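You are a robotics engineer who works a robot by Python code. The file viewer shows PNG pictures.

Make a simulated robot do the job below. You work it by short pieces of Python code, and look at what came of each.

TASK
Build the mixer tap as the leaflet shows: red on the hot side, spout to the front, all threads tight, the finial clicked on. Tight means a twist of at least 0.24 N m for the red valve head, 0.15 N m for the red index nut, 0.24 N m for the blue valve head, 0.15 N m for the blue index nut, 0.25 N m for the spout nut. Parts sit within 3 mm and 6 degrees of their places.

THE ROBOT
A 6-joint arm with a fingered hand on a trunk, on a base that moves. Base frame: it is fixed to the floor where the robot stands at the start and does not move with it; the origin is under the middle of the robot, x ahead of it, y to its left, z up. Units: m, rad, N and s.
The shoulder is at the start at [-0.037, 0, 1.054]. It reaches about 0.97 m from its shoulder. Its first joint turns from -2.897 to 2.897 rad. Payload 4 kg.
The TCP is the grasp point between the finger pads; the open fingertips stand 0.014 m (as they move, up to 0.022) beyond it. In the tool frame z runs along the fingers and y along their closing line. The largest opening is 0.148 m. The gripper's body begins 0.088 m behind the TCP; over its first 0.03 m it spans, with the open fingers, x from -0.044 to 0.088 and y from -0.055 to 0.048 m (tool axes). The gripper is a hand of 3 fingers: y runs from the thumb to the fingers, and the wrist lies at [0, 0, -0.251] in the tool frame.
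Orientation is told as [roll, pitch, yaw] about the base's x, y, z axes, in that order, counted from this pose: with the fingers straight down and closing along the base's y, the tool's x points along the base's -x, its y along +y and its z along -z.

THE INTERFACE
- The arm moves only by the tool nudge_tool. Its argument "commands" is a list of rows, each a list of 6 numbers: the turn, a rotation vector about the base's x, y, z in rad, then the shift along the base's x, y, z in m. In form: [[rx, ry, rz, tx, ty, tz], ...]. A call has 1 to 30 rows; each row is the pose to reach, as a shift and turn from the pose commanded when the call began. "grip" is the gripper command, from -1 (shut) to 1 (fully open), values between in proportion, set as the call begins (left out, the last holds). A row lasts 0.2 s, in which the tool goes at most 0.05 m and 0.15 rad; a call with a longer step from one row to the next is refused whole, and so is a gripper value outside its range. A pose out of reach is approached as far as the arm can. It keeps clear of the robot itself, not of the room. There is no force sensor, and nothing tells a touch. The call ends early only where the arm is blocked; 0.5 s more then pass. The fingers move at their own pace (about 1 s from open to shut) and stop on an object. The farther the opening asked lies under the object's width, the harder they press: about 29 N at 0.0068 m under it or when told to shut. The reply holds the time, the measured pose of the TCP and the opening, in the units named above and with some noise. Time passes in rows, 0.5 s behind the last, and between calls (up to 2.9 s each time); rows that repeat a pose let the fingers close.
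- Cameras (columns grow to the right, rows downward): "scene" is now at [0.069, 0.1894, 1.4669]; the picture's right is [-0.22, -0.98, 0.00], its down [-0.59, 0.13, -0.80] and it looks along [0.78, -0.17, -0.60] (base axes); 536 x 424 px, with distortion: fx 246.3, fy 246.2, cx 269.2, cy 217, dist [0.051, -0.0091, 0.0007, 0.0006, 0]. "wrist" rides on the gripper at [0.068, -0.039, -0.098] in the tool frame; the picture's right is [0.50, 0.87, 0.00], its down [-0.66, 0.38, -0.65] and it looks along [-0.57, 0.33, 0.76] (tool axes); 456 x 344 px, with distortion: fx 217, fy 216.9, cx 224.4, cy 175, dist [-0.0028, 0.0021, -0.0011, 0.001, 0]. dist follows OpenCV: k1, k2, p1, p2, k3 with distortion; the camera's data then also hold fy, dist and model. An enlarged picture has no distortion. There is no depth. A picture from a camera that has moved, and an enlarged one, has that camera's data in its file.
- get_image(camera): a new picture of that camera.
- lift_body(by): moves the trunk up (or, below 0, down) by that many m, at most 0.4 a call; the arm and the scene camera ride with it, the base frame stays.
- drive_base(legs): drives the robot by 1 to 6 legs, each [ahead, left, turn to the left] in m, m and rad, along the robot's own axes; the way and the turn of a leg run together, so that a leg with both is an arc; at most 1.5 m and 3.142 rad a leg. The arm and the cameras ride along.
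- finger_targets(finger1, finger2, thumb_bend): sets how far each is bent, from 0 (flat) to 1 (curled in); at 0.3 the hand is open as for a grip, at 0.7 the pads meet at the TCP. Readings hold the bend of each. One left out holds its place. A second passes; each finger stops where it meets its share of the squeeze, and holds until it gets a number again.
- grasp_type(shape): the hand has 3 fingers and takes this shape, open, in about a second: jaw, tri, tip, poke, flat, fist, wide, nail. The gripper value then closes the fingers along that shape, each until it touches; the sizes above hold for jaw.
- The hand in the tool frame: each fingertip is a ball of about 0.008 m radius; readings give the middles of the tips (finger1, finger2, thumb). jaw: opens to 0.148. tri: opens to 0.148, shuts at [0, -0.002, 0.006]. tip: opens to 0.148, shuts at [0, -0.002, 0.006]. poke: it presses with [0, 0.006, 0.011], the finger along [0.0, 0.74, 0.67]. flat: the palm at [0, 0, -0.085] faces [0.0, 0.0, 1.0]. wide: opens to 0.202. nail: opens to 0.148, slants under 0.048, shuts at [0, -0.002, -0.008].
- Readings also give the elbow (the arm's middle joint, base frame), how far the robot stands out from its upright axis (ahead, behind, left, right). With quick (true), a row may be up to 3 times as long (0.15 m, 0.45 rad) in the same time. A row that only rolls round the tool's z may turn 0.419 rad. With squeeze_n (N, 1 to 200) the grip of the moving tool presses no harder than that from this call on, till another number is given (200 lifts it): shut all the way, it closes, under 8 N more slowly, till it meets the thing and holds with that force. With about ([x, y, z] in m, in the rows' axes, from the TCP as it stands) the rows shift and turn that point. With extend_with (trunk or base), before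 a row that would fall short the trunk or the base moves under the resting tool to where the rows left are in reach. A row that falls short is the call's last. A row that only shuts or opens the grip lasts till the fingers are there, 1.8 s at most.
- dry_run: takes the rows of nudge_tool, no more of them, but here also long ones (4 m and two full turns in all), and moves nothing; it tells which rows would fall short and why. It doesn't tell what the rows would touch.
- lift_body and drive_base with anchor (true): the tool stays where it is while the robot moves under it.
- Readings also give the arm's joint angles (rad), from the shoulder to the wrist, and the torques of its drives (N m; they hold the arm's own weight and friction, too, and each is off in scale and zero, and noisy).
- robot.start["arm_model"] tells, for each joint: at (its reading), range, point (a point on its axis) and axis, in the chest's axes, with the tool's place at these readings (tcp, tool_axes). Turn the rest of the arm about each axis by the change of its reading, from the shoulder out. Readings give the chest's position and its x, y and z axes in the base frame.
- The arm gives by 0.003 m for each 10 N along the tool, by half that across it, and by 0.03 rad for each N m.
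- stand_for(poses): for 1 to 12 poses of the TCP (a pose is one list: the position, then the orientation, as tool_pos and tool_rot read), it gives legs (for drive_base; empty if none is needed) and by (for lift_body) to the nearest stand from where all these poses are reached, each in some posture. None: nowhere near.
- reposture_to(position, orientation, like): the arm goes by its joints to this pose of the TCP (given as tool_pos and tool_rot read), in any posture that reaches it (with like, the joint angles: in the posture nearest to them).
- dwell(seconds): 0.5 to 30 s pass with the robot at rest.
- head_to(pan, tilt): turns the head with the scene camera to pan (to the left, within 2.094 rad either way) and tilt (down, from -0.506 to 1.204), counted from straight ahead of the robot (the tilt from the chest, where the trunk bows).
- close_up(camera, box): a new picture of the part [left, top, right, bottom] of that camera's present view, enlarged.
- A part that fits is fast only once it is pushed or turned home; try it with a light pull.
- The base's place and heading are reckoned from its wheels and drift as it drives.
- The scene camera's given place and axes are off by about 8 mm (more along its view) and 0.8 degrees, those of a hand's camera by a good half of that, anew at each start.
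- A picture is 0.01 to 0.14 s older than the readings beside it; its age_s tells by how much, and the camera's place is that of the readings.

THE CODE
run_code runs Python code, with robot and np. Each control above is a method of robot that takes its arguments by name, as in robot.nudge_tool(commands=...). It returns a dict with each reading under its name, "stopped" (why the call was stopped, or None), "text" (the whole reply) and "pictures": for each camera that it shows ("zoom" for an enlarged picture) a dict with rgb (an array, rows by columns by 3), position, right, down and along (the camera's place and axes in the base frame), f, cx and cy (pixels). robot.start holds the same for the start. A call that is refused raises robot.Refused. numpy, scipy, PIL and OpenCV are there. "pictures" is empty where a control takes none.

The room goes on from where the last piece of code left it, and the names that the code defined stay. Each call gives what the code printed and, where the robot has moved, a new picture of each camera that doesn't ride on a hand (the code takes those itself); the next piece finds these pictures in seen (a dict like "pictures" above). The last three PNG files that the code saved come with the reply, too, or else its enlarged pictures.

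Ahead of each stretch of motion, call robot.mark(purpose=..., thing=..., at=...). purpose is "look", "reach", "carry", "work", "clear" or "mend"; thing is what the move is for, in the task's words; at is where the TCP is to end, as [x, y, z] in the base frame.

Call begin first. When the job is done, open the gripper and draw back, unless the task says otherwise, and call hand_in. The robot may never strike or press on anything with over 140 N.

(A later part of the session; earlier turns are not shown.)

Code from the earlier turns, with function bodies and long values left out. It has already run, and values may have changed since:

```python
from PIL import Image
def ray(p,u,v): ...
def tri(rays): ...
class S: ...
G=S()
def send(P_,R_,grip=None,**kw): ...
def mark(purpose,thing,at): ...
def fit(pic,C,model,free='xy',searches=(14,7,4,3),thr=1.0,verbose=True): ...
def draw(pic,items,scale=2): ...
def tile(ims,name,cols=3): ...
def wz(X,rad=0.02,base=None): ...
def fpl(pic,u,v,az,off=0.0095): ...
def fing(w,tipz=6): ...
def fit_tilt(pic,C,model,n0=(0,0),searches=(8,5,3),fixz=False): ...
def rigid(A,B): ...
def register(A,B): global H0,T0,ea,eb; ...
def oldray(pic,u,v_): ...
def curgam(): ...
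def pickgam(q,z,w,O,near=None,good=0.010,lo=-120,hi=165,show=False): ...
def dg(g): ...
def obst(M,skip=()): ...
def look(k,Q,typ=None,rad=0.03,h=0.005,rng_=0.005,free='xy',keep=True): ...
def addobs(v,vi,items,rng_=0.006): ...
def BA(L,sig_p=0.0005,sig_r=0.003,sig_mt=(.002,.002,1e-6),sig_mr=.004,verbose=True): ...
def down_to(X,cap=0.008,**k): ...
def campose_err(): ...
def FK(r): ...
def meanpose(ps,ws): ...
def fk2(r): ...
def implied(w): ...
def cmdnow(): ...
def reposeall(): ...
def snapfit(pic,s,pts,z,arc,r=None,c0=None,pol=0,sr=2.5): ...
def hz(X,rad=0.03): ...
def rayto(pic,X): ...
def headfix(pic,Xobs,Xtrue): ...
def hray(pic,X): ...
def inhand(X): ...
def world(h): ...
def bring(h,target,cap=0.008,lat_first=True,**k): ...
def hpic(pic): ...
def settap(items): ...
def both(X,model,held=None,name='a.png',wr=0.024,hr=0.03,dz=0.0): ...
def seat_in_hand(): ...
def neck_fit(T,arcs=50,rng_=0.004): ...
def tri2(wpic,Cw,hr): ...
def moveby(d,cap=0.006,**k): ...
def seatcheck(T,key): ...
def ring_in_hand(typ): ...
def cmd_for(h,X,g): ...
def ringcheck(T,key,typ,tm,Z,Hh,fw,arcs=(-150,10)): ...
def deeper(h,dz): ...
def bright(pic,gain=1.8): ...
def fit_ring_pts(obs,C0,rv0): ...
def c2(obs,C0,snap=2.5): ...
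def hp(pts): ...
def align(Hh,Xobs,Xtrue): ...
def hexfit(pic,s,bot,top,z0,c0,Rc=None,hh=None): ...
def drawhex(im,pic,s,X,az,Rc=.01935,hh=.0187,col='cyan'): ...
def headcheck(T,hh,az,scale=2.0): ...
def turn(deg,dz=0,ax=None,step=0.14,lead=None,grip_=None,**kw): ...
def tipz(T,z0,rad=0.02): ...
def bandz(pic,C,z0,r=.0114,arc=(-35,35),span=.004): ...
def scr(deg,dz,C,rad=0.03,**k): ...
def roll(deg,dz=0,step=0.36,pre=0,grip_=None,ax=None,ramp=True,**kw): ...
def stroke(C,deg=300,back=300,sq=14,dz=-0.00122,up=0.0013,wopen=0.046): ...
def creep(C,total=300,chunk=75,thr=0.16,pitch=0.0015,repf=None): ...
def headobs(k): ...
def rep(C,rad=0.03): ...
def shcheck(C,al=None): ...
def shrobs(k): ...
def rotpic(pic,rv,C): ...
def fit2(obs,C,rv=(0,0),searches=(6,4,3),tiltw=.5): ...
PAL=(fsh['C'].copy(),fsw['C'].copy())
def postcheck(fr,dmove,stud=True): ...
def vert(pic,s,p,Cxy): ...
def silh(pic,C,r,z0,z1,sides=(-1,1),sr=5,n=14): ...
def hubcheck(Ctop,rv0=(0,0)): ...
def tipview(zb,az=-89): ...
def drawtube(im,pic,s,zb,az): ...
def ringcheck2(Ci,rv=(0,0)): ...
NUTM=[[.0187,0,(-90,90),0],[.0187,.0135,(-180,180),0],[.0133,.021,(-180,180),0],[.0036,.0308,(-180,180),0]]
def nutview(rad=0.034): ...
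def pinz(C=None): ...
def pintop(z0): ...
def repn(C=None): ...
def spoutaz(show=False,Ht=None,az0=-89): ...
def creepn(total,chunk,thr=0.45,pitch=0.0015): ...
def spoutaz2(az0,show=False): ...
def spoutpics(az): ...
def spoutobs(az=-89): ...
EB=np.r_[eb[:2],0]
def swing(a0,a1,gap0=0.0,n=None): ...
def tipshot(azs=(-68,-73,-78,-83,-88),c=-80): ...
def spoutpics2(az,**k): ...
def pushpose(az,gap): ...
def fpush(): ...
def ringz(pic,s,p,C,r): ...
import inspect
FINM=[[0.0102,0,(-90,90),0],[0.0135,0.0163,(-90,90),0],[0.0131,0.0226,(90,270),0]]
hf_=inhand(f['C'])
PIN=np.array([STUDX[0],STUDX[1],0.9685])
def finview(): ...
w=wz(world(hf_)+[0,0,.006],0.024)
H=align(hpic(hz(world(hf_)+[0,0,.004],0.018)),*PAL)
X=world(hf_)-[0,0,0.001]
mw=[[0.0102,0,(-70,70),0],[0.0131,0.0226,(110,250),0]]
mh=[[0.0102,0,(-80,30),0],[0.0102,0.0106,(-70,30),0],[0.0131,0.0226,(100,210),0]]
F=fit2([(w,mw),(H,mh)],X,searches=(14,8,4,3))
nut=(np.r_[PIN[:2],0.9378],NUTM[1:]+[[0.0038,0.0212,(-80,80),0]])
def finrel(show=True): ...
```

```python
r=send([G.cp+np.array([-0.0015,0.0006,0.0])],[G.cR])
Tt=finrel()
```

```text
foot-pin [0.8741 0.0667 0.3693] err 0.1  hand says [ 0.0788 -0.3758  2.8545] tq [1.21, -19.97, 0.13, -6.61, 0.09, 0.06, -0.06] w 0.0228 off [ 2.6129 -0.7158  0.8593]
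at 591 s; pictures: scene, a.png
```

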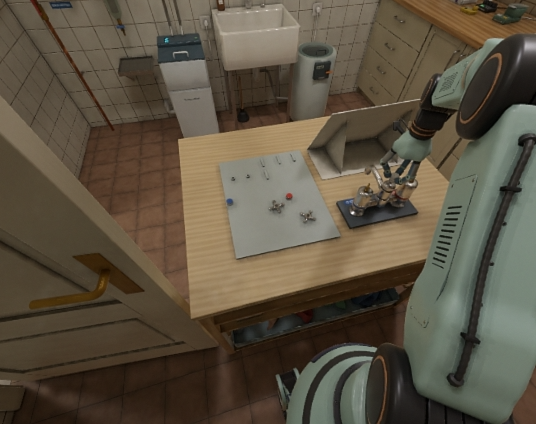

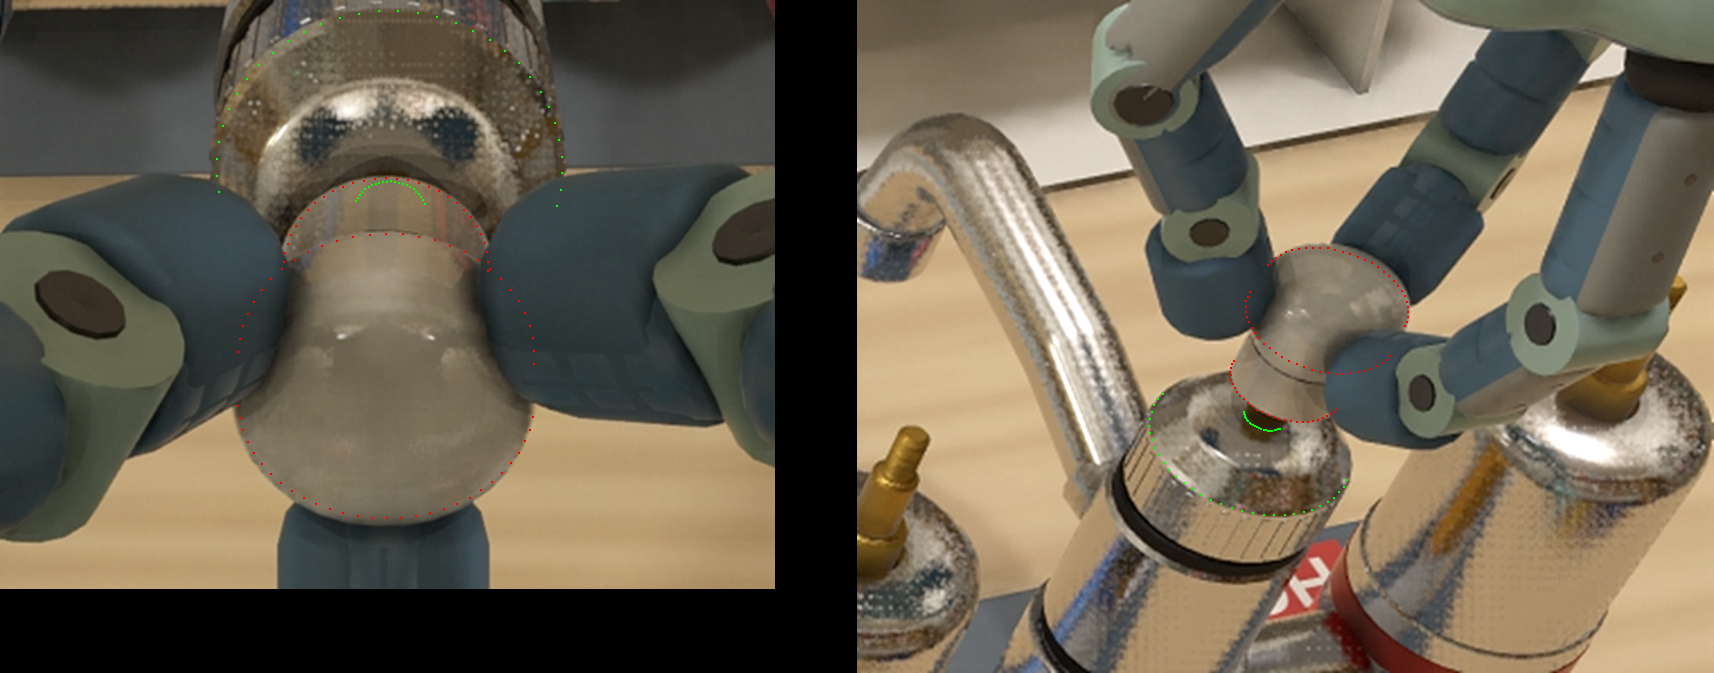

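```python
mark('work','finial',cmd_for(hf_,[*PIN[:2],0.959],-90))
r=send([G.cp+np.array([-0.0003,0.0,-0.0055])*t for t in (0.33,0.66,1)],[G.cR]*3)
Tt=finrel()
```

```text
foot-pin [-0.2931  0.6601 -4.7578] err 0.1  hand says [-0.5441  0.5447 -3.3334] tq [1.47, -19.64, 0.39, -6.19, 0.01, -0.04, -0.04] w 0.0228 off [2.2925 0.2417 0.1699]
at 592 s; pictures: scene, a.png
```

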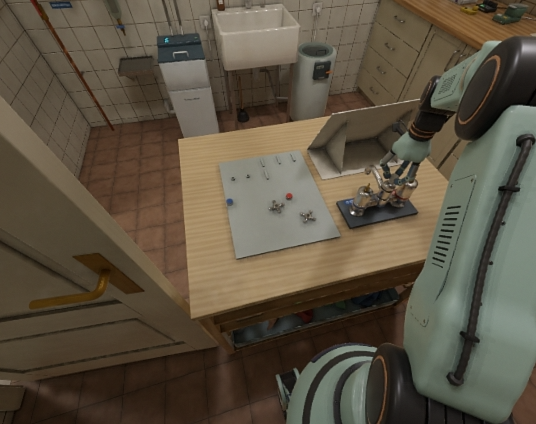

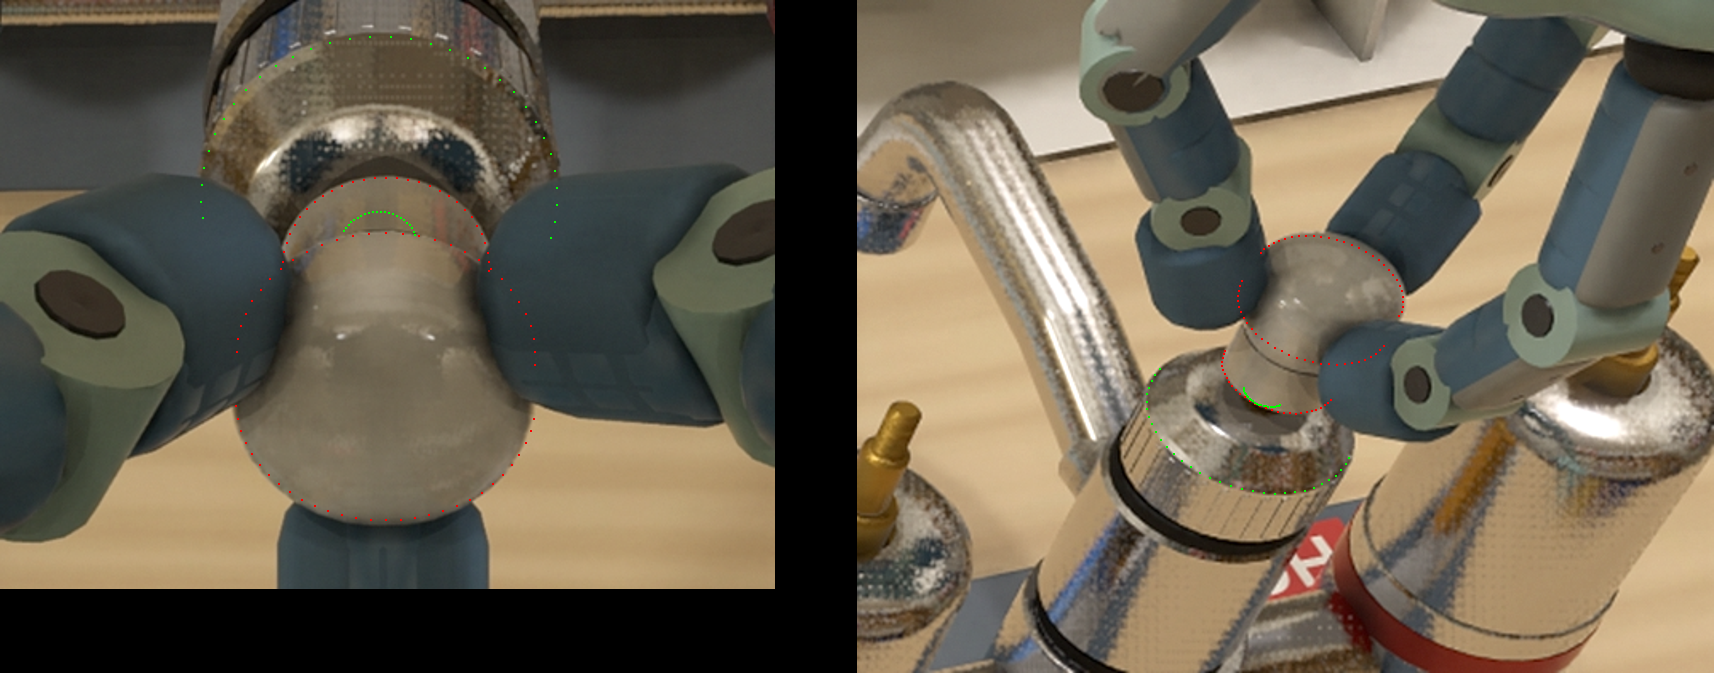

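```python
r=send([G.cp+np.array([0.0,-0.0003,-0.0075])*t for t in (0.25,0.5,0.75,1)],[G.cR]*4)
Tt=finrel()
```

```text
foot-pin [ 0.1122 -0.1839 -8.7336] err 0.2  hand says [-1.0579 -0.6839 -6.7173] tq [0.77, -17.48, 0.31, -5.65, 0.0, -0.77, 0.01] w 0.0239 off [ 1.7951 -0.6905  4.2853]
at 593 s; pictures: scene, a.png
```

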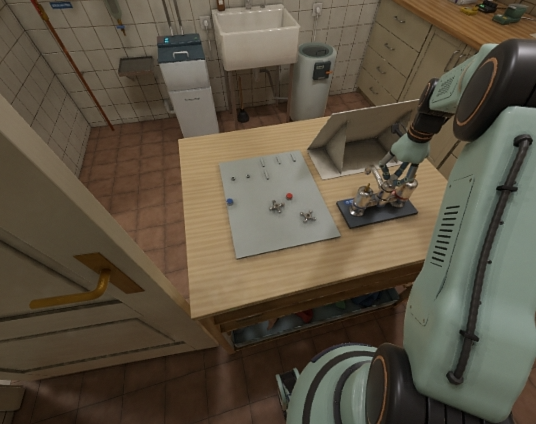

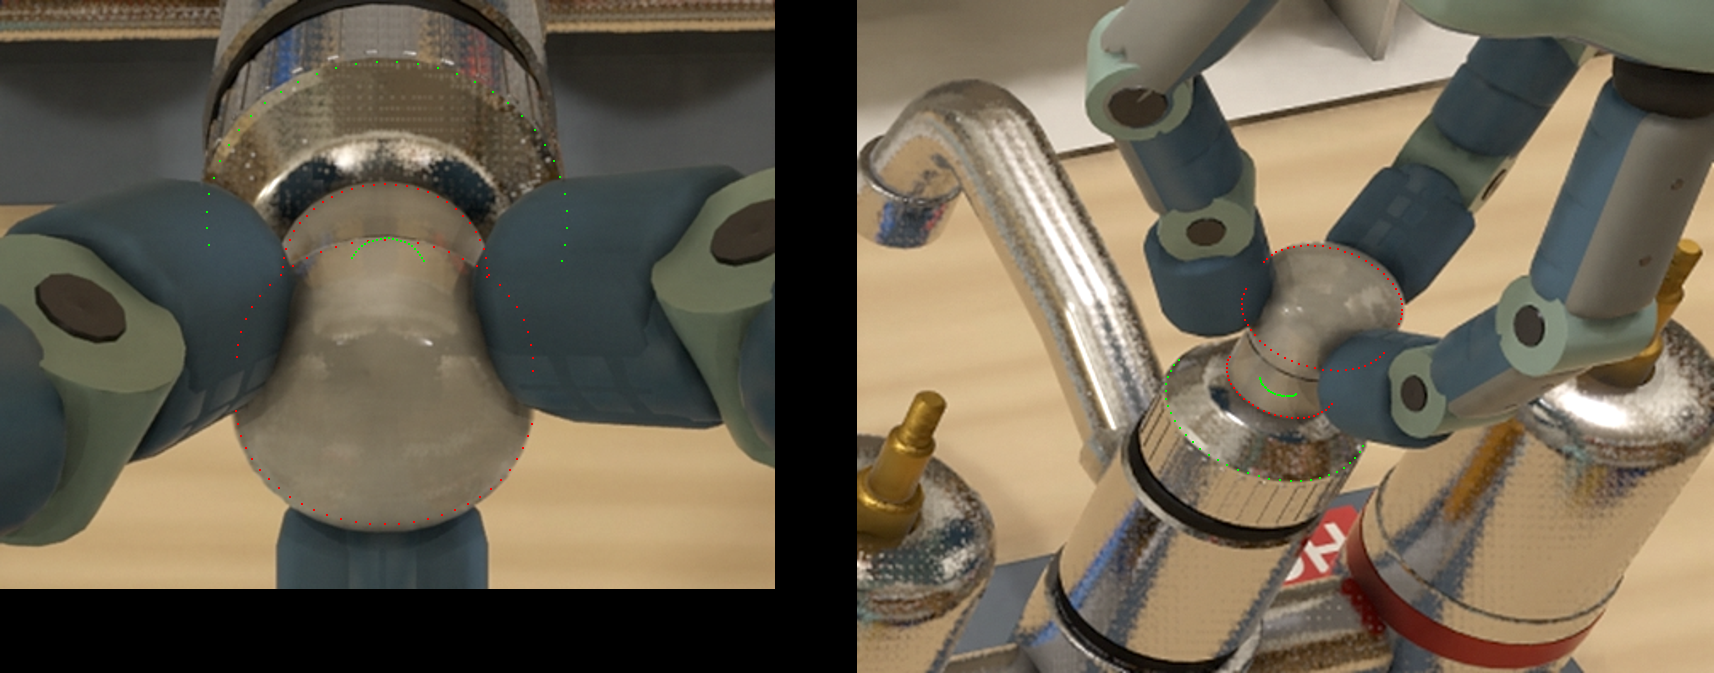

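```python
r=send([G.cp+np.array([0.0,0.0,-0.004])*t for t in (0.33,0.66,1)],[G.cR]*3,squeeze_n=29)
Tt=finrel(); print(r['fingertips'])
```

```text
foot-pin [ 0.2341 -0.1427 -8.7784] err 0.3  hand says [-0.852  -0.7788 -6.8917] tq [0.19, -12.7, 0.12, -3.68, 0.11, -0.7, 0.05] w 0.0239 off [ 2.0462 -0.8112  8.1097]
[[0.0152, 0.008, 0.0033], [-0.0146, 0.0075, 0.0052], [-0.0001, -0.0176, 0.0035]]
at 594 s; pictures: scene, a.png
```

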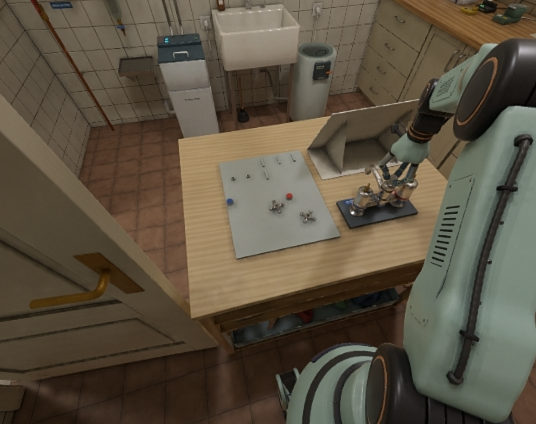

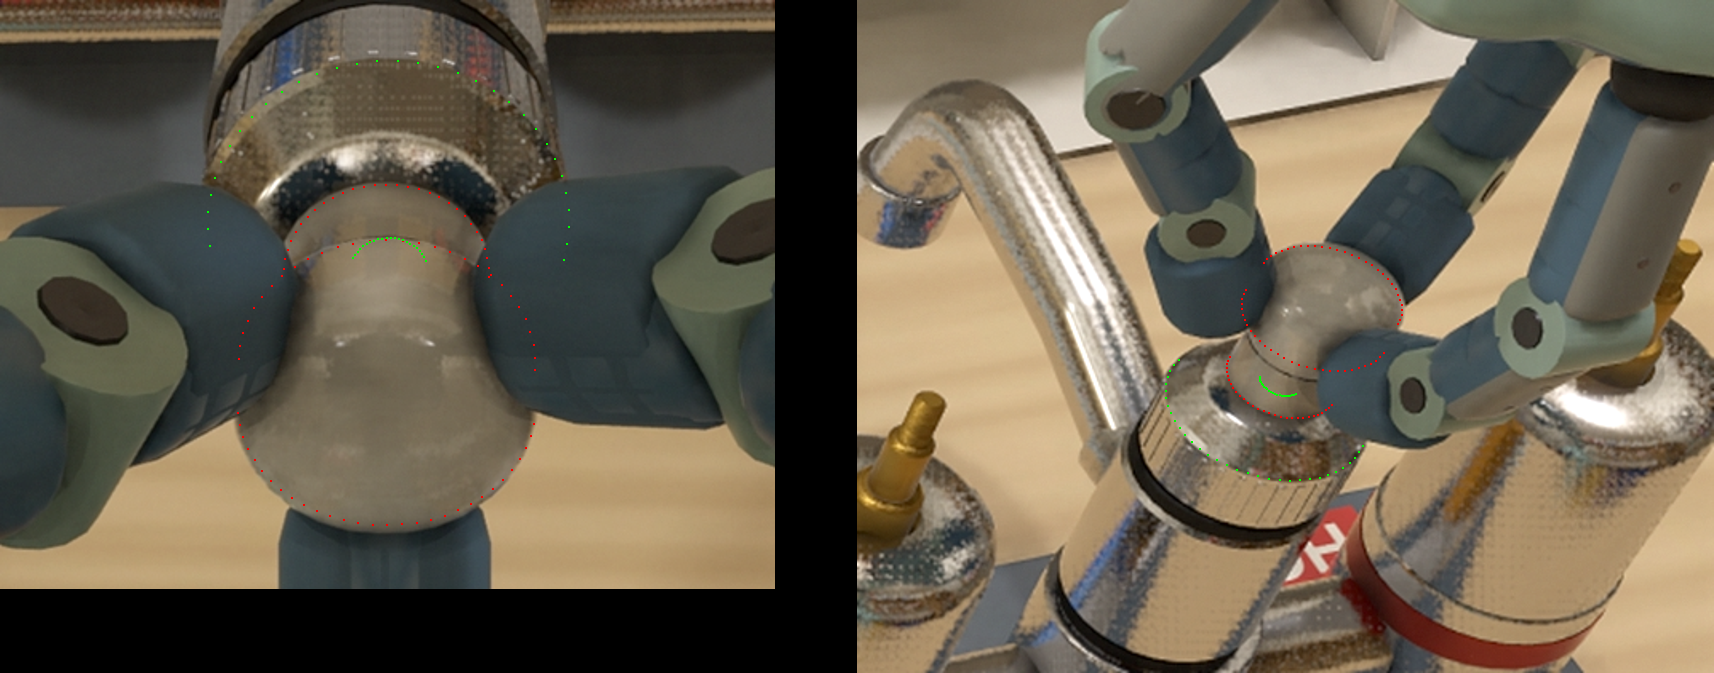

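```python
Xs=np.r_[PIN[:2],0.961]
w=wz(Xs+0.008*EB*-1,0.012); H=align(hpic(hz(Xs,0.01)),*PAL)
Image.fromarray(bright(w,1.5)['rgb']).resize((912,688),Image.BICUBIC).save('a.png')
Image.fromarray(bright(H,1.5)['rgb']).resize((1072,842),Image.BICUBIC).save('b.png')
```

```text
at 594 s; pictures: a.png, b.png
```

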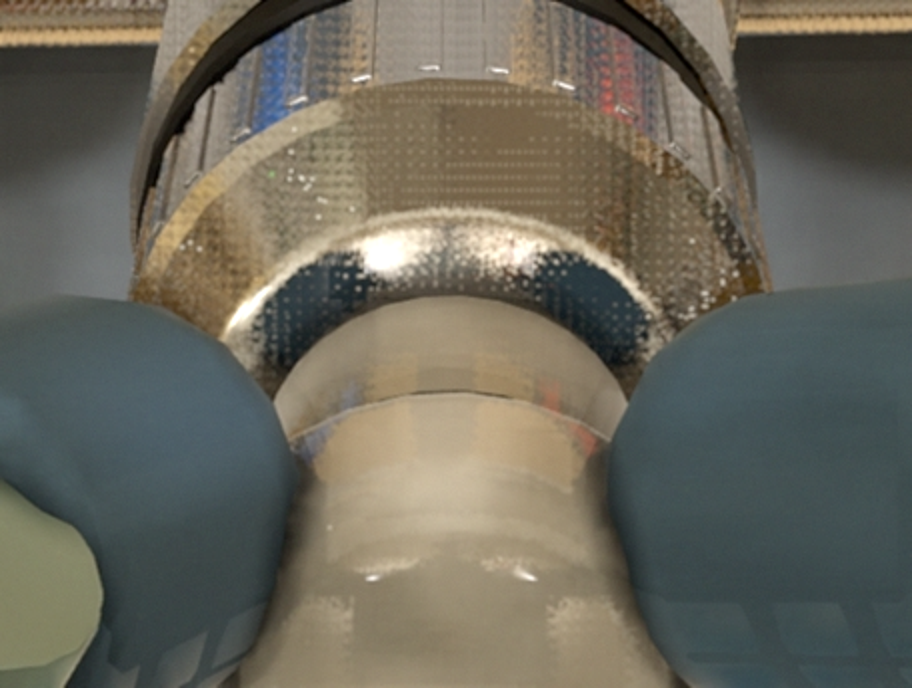

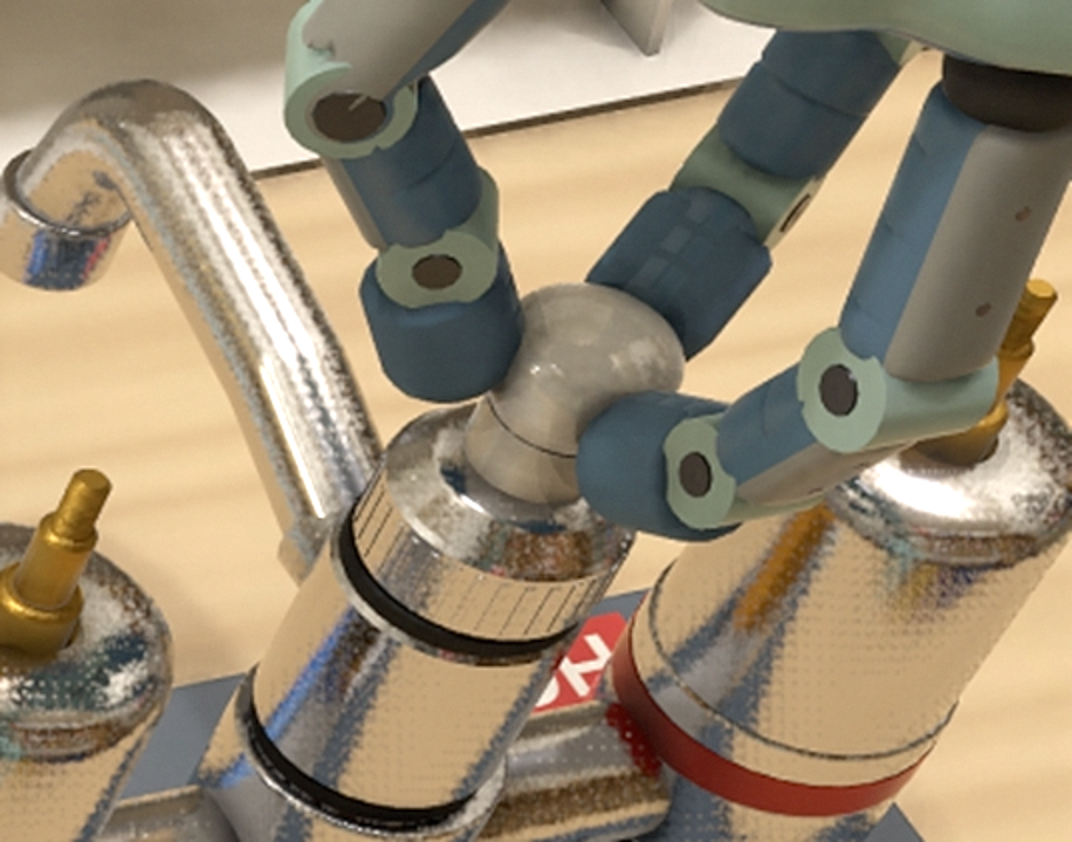

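```python
r=send([G.cp+np.array([0.0,0.0,0.012])*t for t in (0.3,0.6,0.85,1)],[G.cR]*4)
Tt=finrel(); print(r['fingertips'])
```

```text
foot-pin [-0.0485  0.3116 -3.8588] err 0.1  hand says [-1.0095 -0.0076 -1.5442] tq [0.95, -21.21, -0.04, -7.13, -0.05, -0.24, 0.09] w 0.0242 off [ 1.8435 -0.011   1.4583]
[[0.0152, 0.008, 0.0033], [-0.0146, 0.0075, 0.0052], [0.0003, -0.0177, 0.0045]]
at 595 s; pictures: scene, a.png
```

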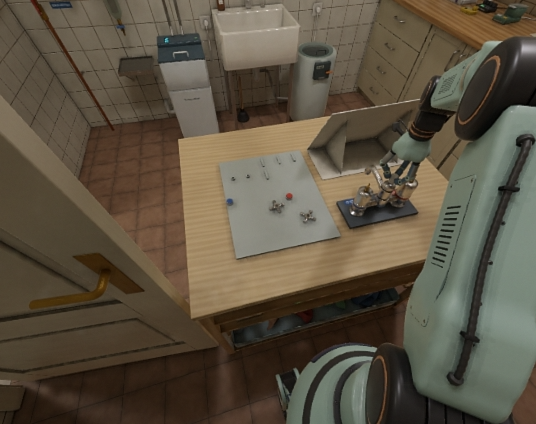

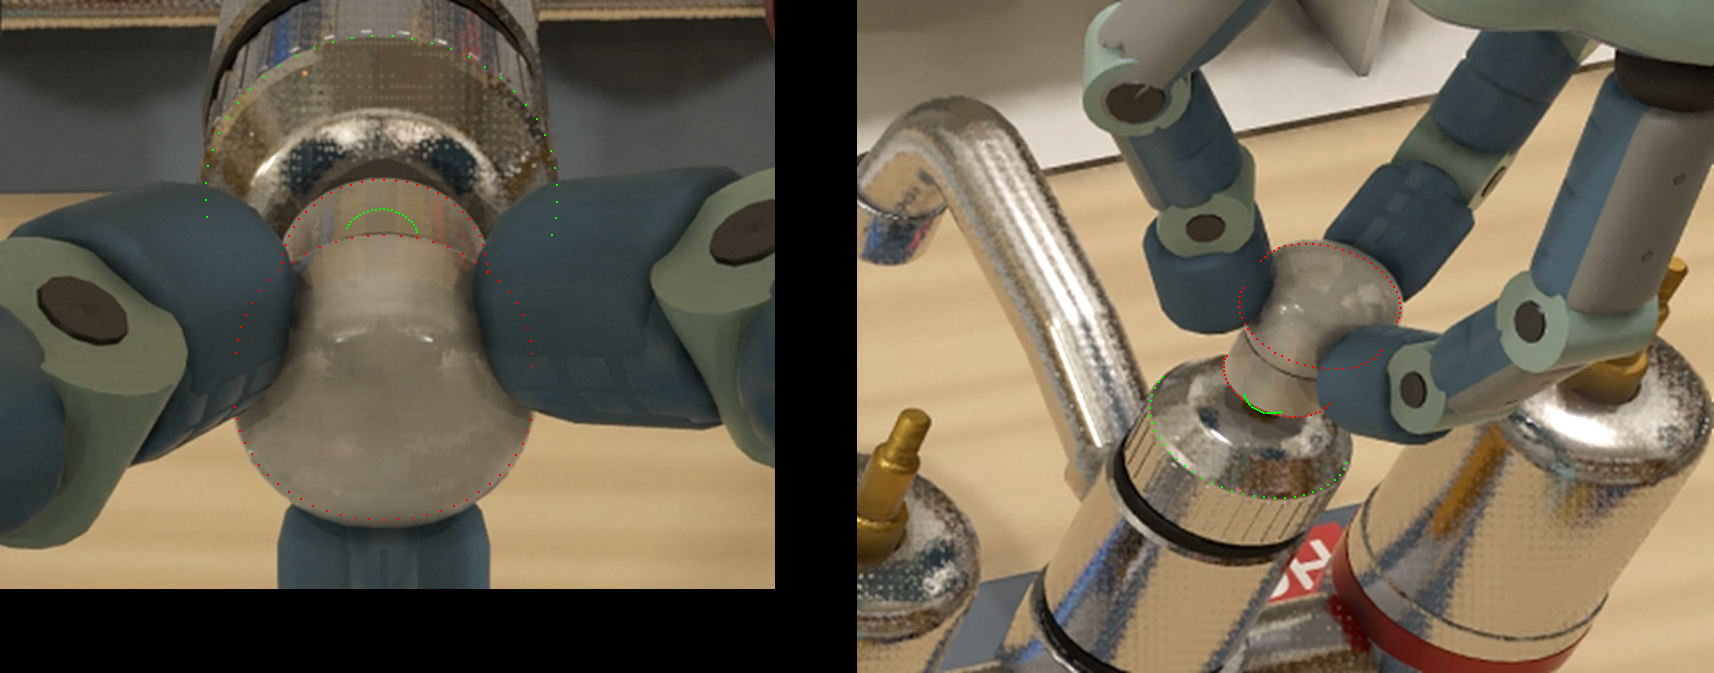

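```python
mark('mend','finial',cmd_for(hf_,[*PIN[:2],0.959],-90))
p0=G.cp.copy()
r=send([p0+[0,0,dz] for dz in (0.003,0.007,0.010,0.011,0.010,0.008,0.006)],[G.cR]*7)
Tt=finrel()
```

```text
foot-pin [-0.179  -0.0135  2.3786] err 0.1  hand says [-0.9061 -0.1409  4.6121] tq [1.23, -20.51, 0.13, -6.39, 0.09, -0.05, -0.01] w 0.0233 off [ 1.9407 -0.1788  1.6163]
at 597 s; pictures: scene, a.png
```

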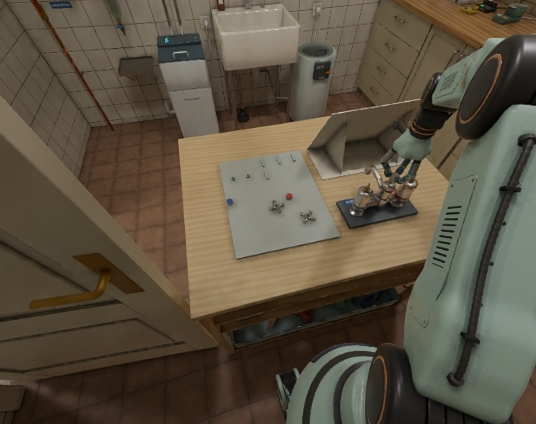

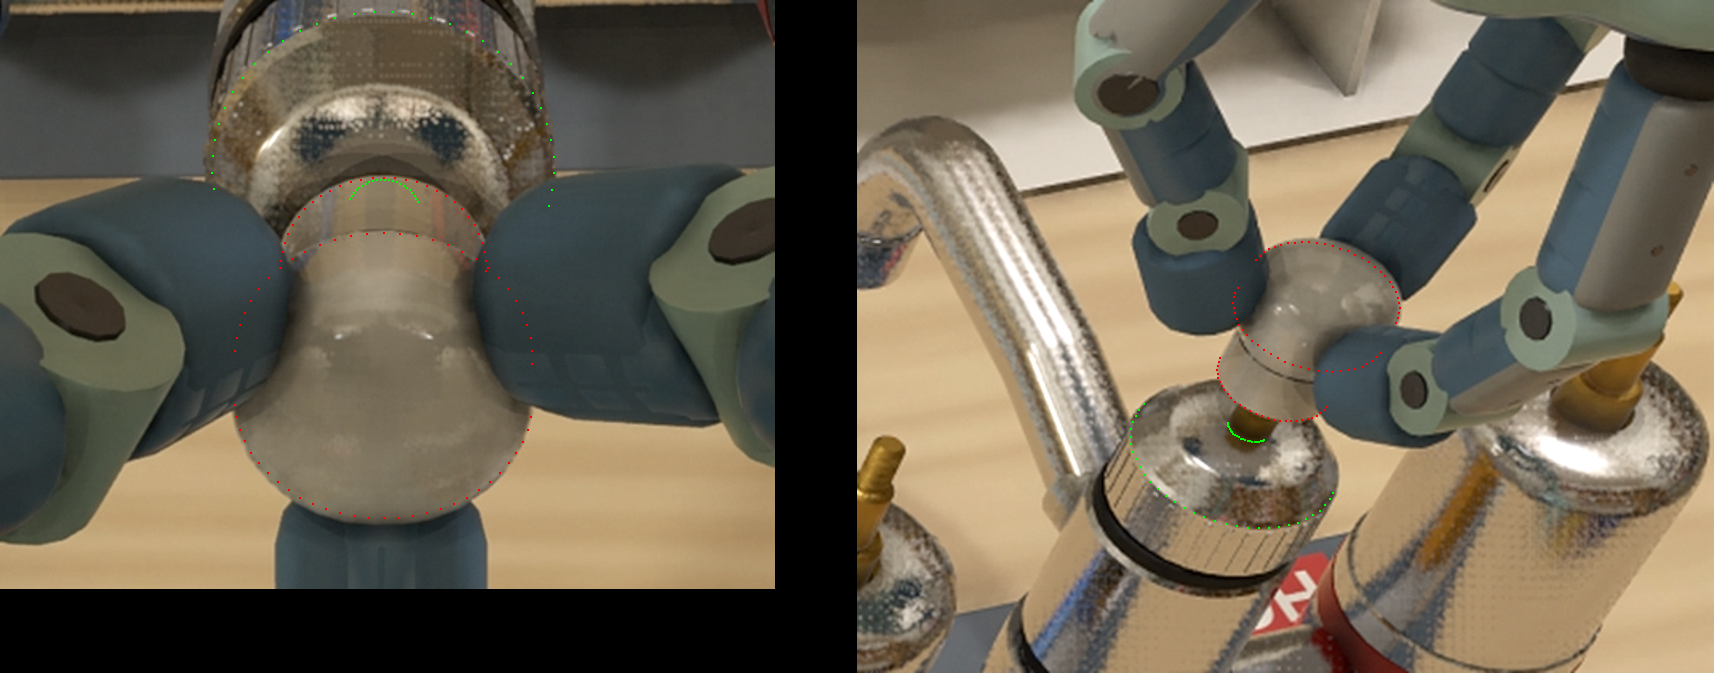

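```python
N0=np.r_[PIN[:2],0.9378]
def finz(n=3,save=None):
    out=[]
    for i in range(n):
        X=np.r_[PIN[:2],world(hf_)[2]-0.002]
        H=align(hpic(hz(np.r_[PIN[:2],0.96],0.018)),*PAL)
        fh=fit(H,N0,[[0.0187,0.0135,(-110,110),0]],'xy',searches=(5,3,3),verbose=False)
        H['position']=H['position']-(fh['C']-N0)
        b=fit(H,X,[[0.0102,0,(-80,40),0],[0.0102,0.0098,(-70,30),0]][:1],'xy',searches=(7,4,3),verbose=False)
        c=fit(H,X,[[0.0131,0.0226,(140,215),0]],'xy',searches=(7,4,3),verbose=False)
        zs=[]
        for f in (b,c):
            d=f['C']-H['position']; t=np.dot(PIN[:2]-H['position'][:2],d[:2])/np.dot(d[:2],d[:2]); zs.append((H['position']+t*d)[2])
        out.append(zs)
    o=(np.array(out)-PIN[2])*1e3
    r=G.last
    print('foot z %.2f cap z %.2f (sd %.2f) | cmd z %.4f zerr %.1f hand %.1f tq2 %.1f tq4 %.1f w %.4f'%(*np.median(o,0),o[:,0].std(),G.cp[2],(cmdnow()[0][2]-G.cp[2])*1e3,(world(hf_)-PIN)[2]*1e3,r['joint torques'][1],r['joint torques'][3],r['width']))
    return H
mark('work','finial',cmd_for(hf_,[*PIN[:2],0.959],-90))
r=send([G.cp+np.array([0.0,0.0,-0.0105])*t for t in (0.2,0.45,0.7,0.9,1)],[G.cR]*5)
H=finz(); Tt=finrel()
```

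```text
foot z -7.05 cap z -5.84 (sd 0.00) | cmd z 0.9858 zerr 2.1 hand -5.4 tq2 -19.6 tq4 -6.3 w 0.0234
foot-pin [-0.1472 -0.1494 -7.4225] err 0.1  hand says [-0.8648  0.0274 -5.3938] tq [2.33, -19.59, 0.16, -6.35, -0.18, -0.44, -0.02] w 0.0234 off [1.9634 0.0295 2.1097]
at 598 s; pictures: scene, a.png
```

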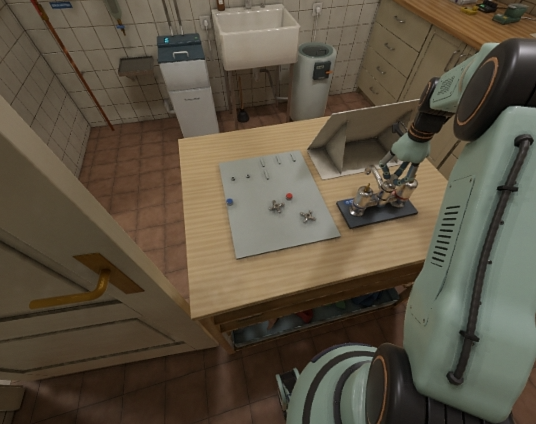

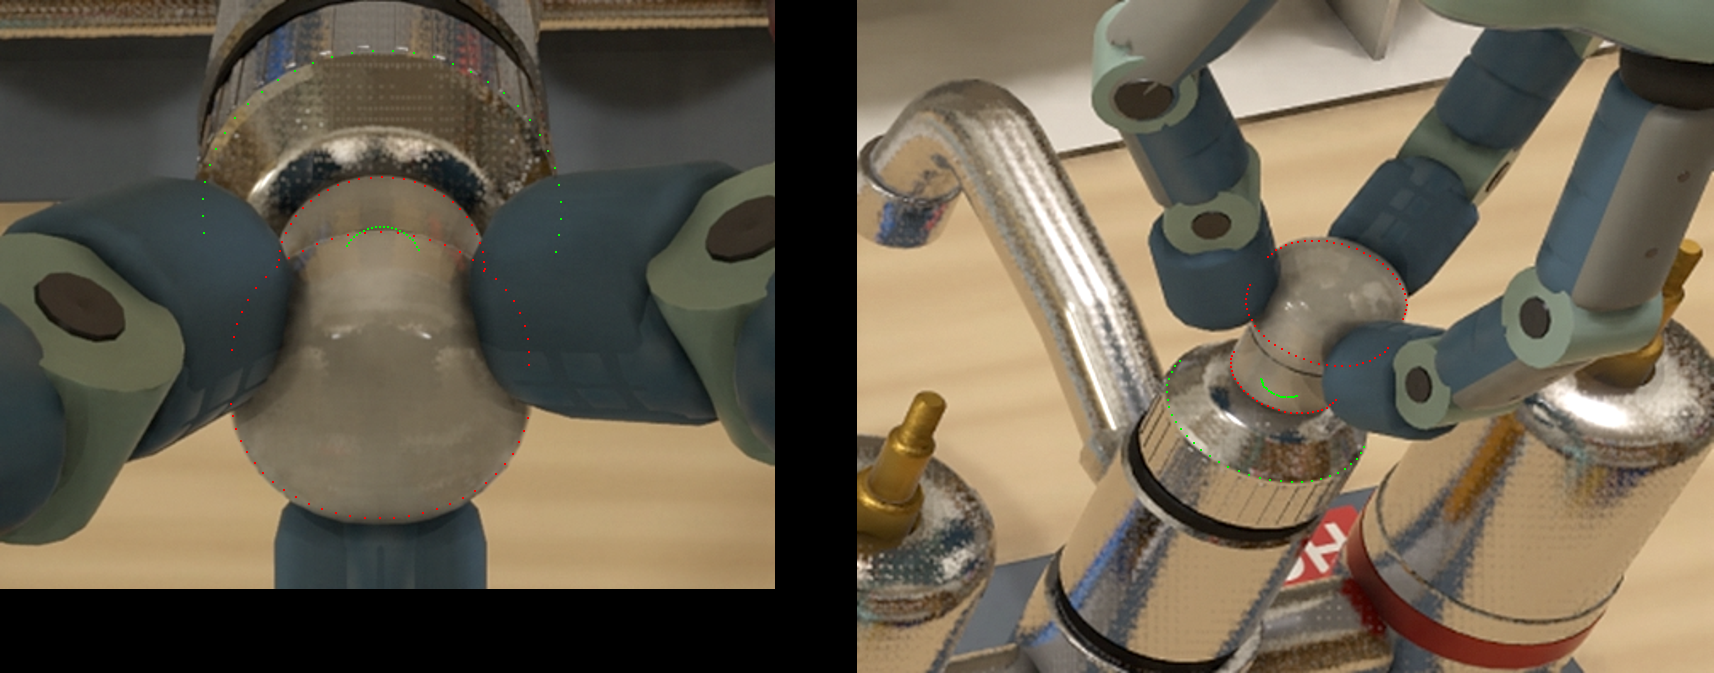

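```python
for dz in (0.003,0.005):
    r=send([G.cp+np.array([0.0,0.0,-dz])*t for t in (0.5,1)],[G.cR]*2)
    H=finz(1)
Tt=finrel()
```

```text
foot z -8.56 cap z -7.40 (sd 0.00) | cmd z 0.9828 zerr 4.1 hand -6.4 tq2 -16.5 tq4 -5.7 w 0.0238
foot z -8.58 cap z -7.34 (sd 0.00) | cmd z 0.9778 zerr 8.5 hand -7.0 tq2 -10.5 tq4 -1.8 w 0.0239
foot-pin [ 0.0836  0.0313 -8.6486] err 0.1  hand says [-0.8587  0.0137 -6.9636] tq [0.91, -10.47, 0.19, -1.83, 0.1, -0.83, -0.02] w 0.0239 off [ 2.0999 -0.0481  8.5358]
at 600 s; pictures: scene, a.png
```

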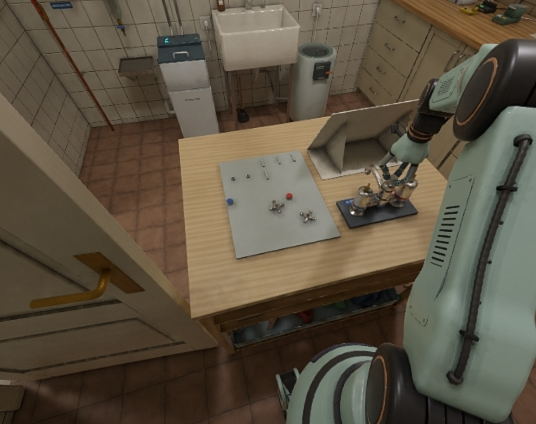

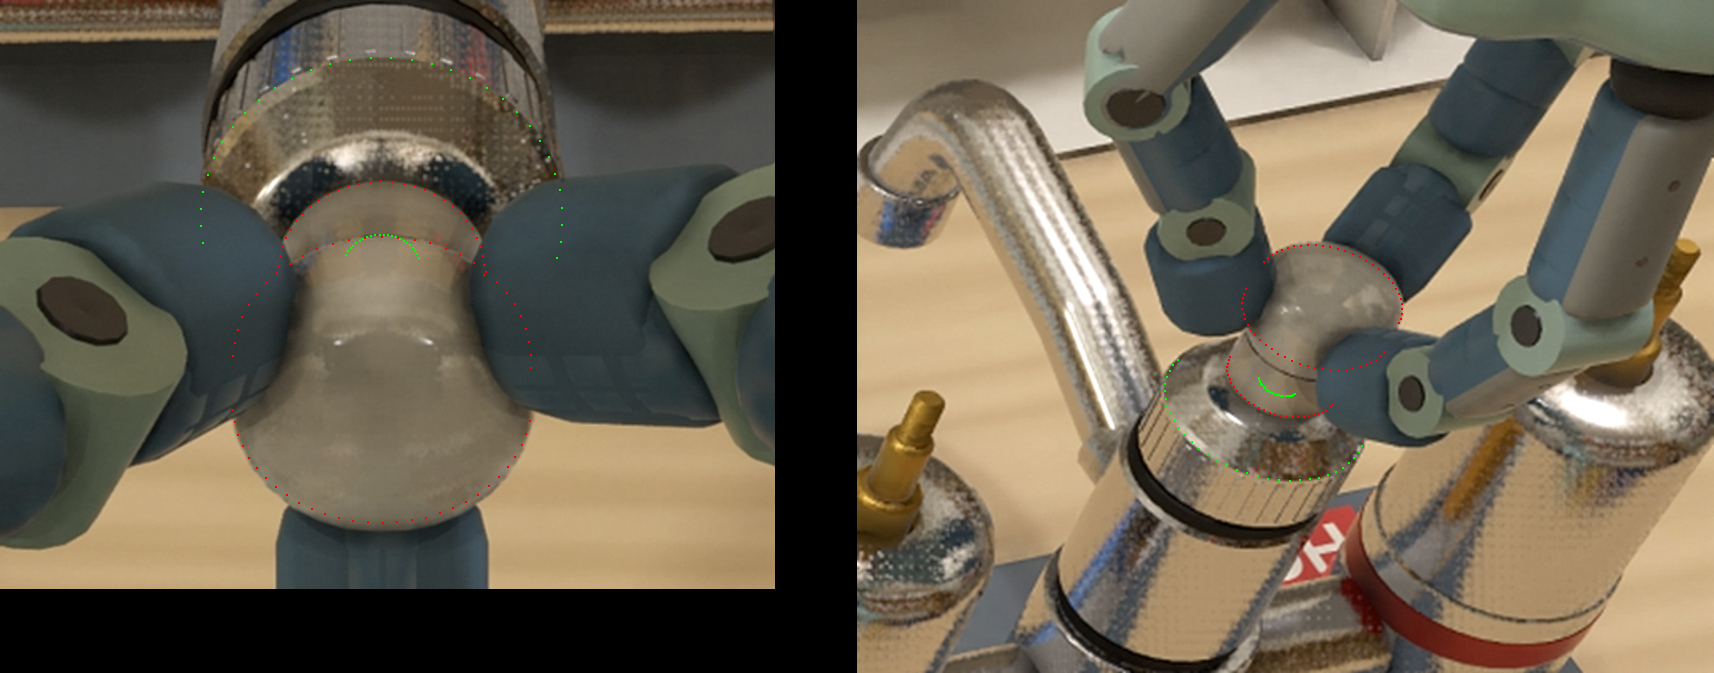

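```python
r=send([G.cp+np.array([0.0,0.0,-0.005])*t for t in (0.5,1)],[G.cR]*2)
H=finz(1); Tt=finrel(); print(r['fingertips'])
```

```text
foot z -8.56 cap z -7.31 (sd 0.00) | cmd z 0.9728 zerr 12.9 hand -7.6 tq2 -5.7 tq4 -0.0 w 0.0255
foot-pin [-0.111  -0.0616 -8.9711] err 0.1  hand says [-1.3555 -0.5489 -7.5759] tq [1.75, -5.67, 0.3, -0.03, -0.18, -1.0, -0.01] w 0.0255 off [ 1.6398 -0.5953 12.9209]
[[0.0153, 0.0082, 0.004], [-0.0137, 0.0078, 0.0043], [-0.0001, -0.0179, 0.0039]]
at 600 s; pictures: scene, a.png
```

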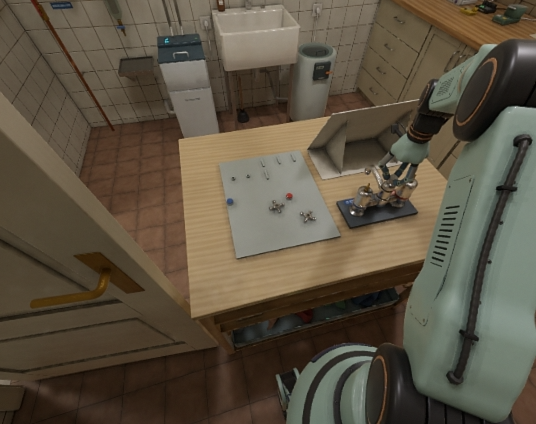

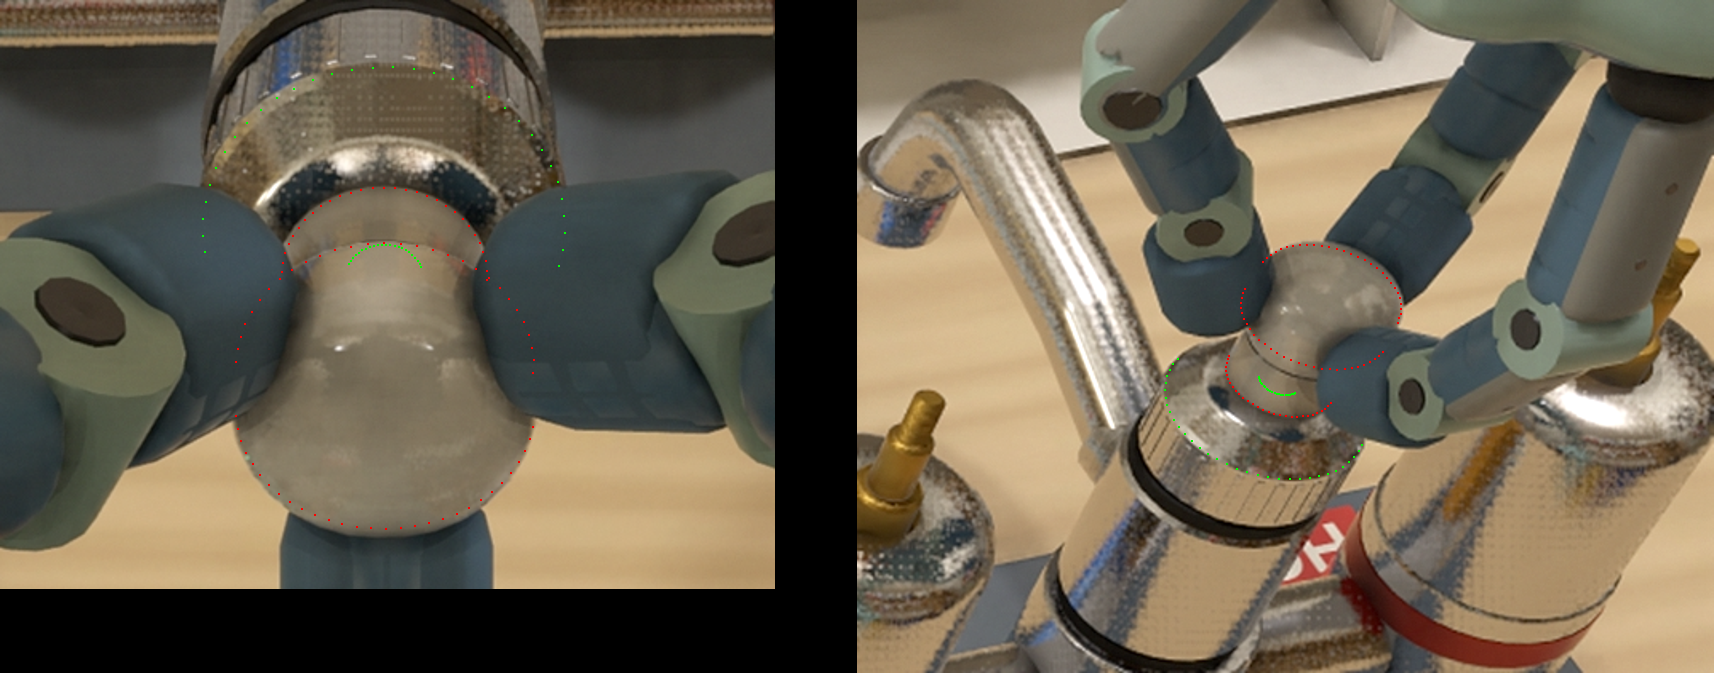

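```python
r=send([G.cp+np.array([0.0,0.0,0.0115])*t for t in (0.3,0.6,0.85,1)],[G.cR]*4)
H=finz(1)
r=send([G.cp+np.array([0.0,0.0,0.001])],[G.cR]); H=finz(1)
```

```text
foot z -8.53 cap z -7.35 (sd 0.00) | cmd z 0.9843 zerr 2.3 hand -6.7 tq2 -19.9 tq4 -6.4 w 0.0254
foot z -8.54 cap z -7.40 (sd 0.00) | cmd z 0.9853 zerr 1.7 hand -6.3 tq2 -21.5 tq4 -8.2 w 0.0254
at 602 s; pictures: scene, 1870_zoom.png, 1874_zoom.png
```

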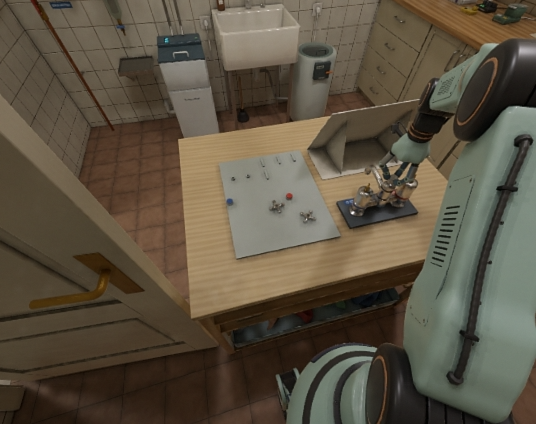

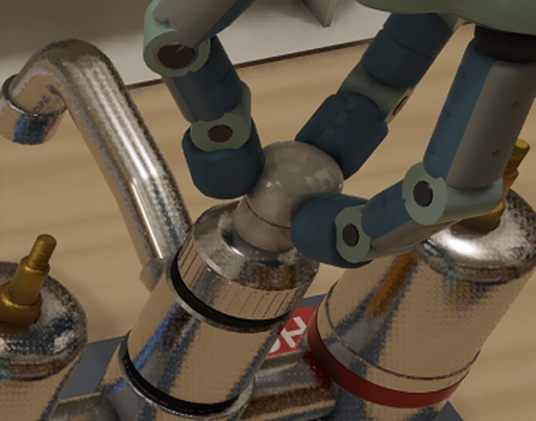

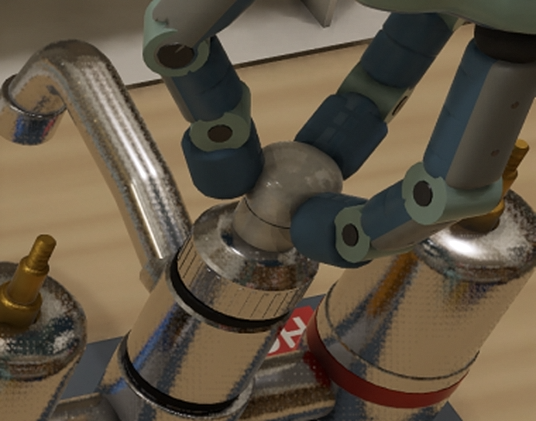

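```python
r=send([G.cp+np.array([0.0,0.0,0.0011])],[G.cR]); H=finz(1); print(r['joint torques'])
```

```text
foot z -8.55 cap z -7.41 (sd 0.00) | cmd z 0.9864 zerr 0.6 hand -6.3 tq2 -20.3 tq4 -7.6 w 0.0254
[2.01, -20.31, 0.19, -7.64, -0.15, -0.86, -0.01]
at 602 s; pictures: scene, 1879_zoom.png
```

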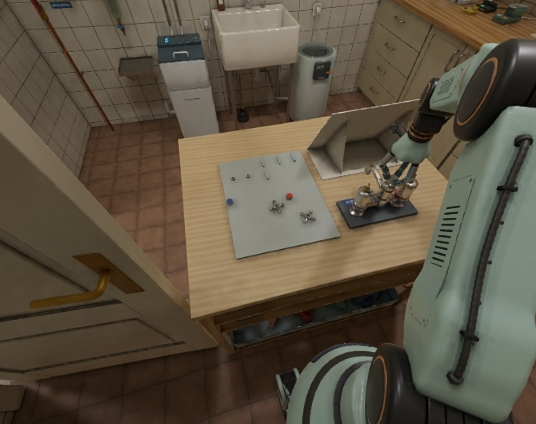

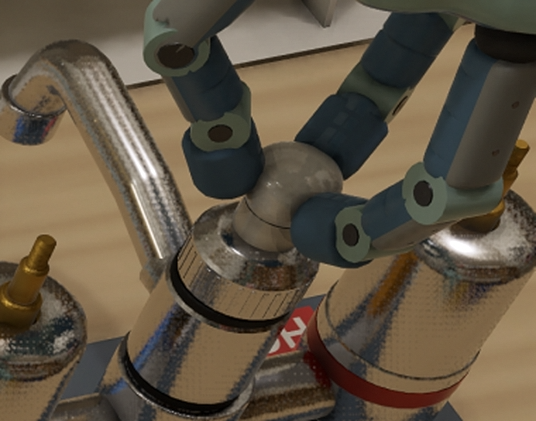

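```python
r=send([G.cp+np.array([0.0,0.0,0.0013])],[G.cR]); H=finz(1); print(r['joint torques'])
```

```text
foot z -8.56 cap z -7.49 (sd 0.00) | cmd z 0.9877 zerr -0.1 hand -5.7 tq2 -22.6 tq4 -7.9 w 0.0254
[1.87, -22.6, 0.08, -7.92, 0.04, -0.17, -0.08]
at 603 s; pictures: scene, 1884_zoom.png
```

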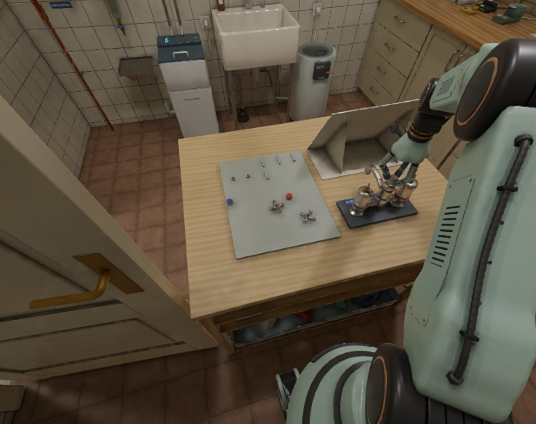

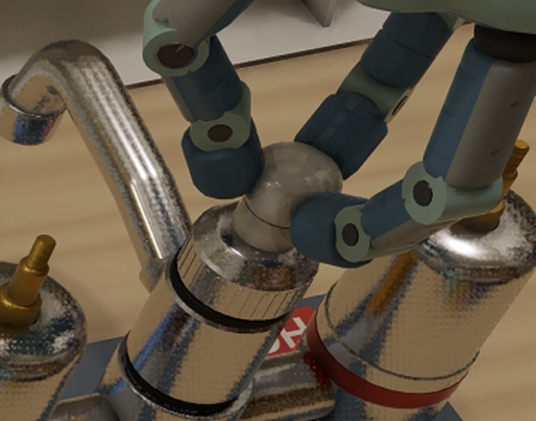

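```python
r=send([G.cp+np.array([0.0,0.0,0.0013*t]) for t in (1,2)],[G.cR]*2); H=finz(1); print(r['joint torques'])
```

```text
foot z -3.31 cap z -2.06 (sd 0.00) | cmd z 0.9903 zerr 2.0 hand -1.0 tq2 -20.0 tq4 -6.9 w 0.0251
[1.26, -19.96, 0.17, -6.87, 0.07, 0.08, 0.03]
at 603 s; pictures: scene, 1889_zoom.png
```

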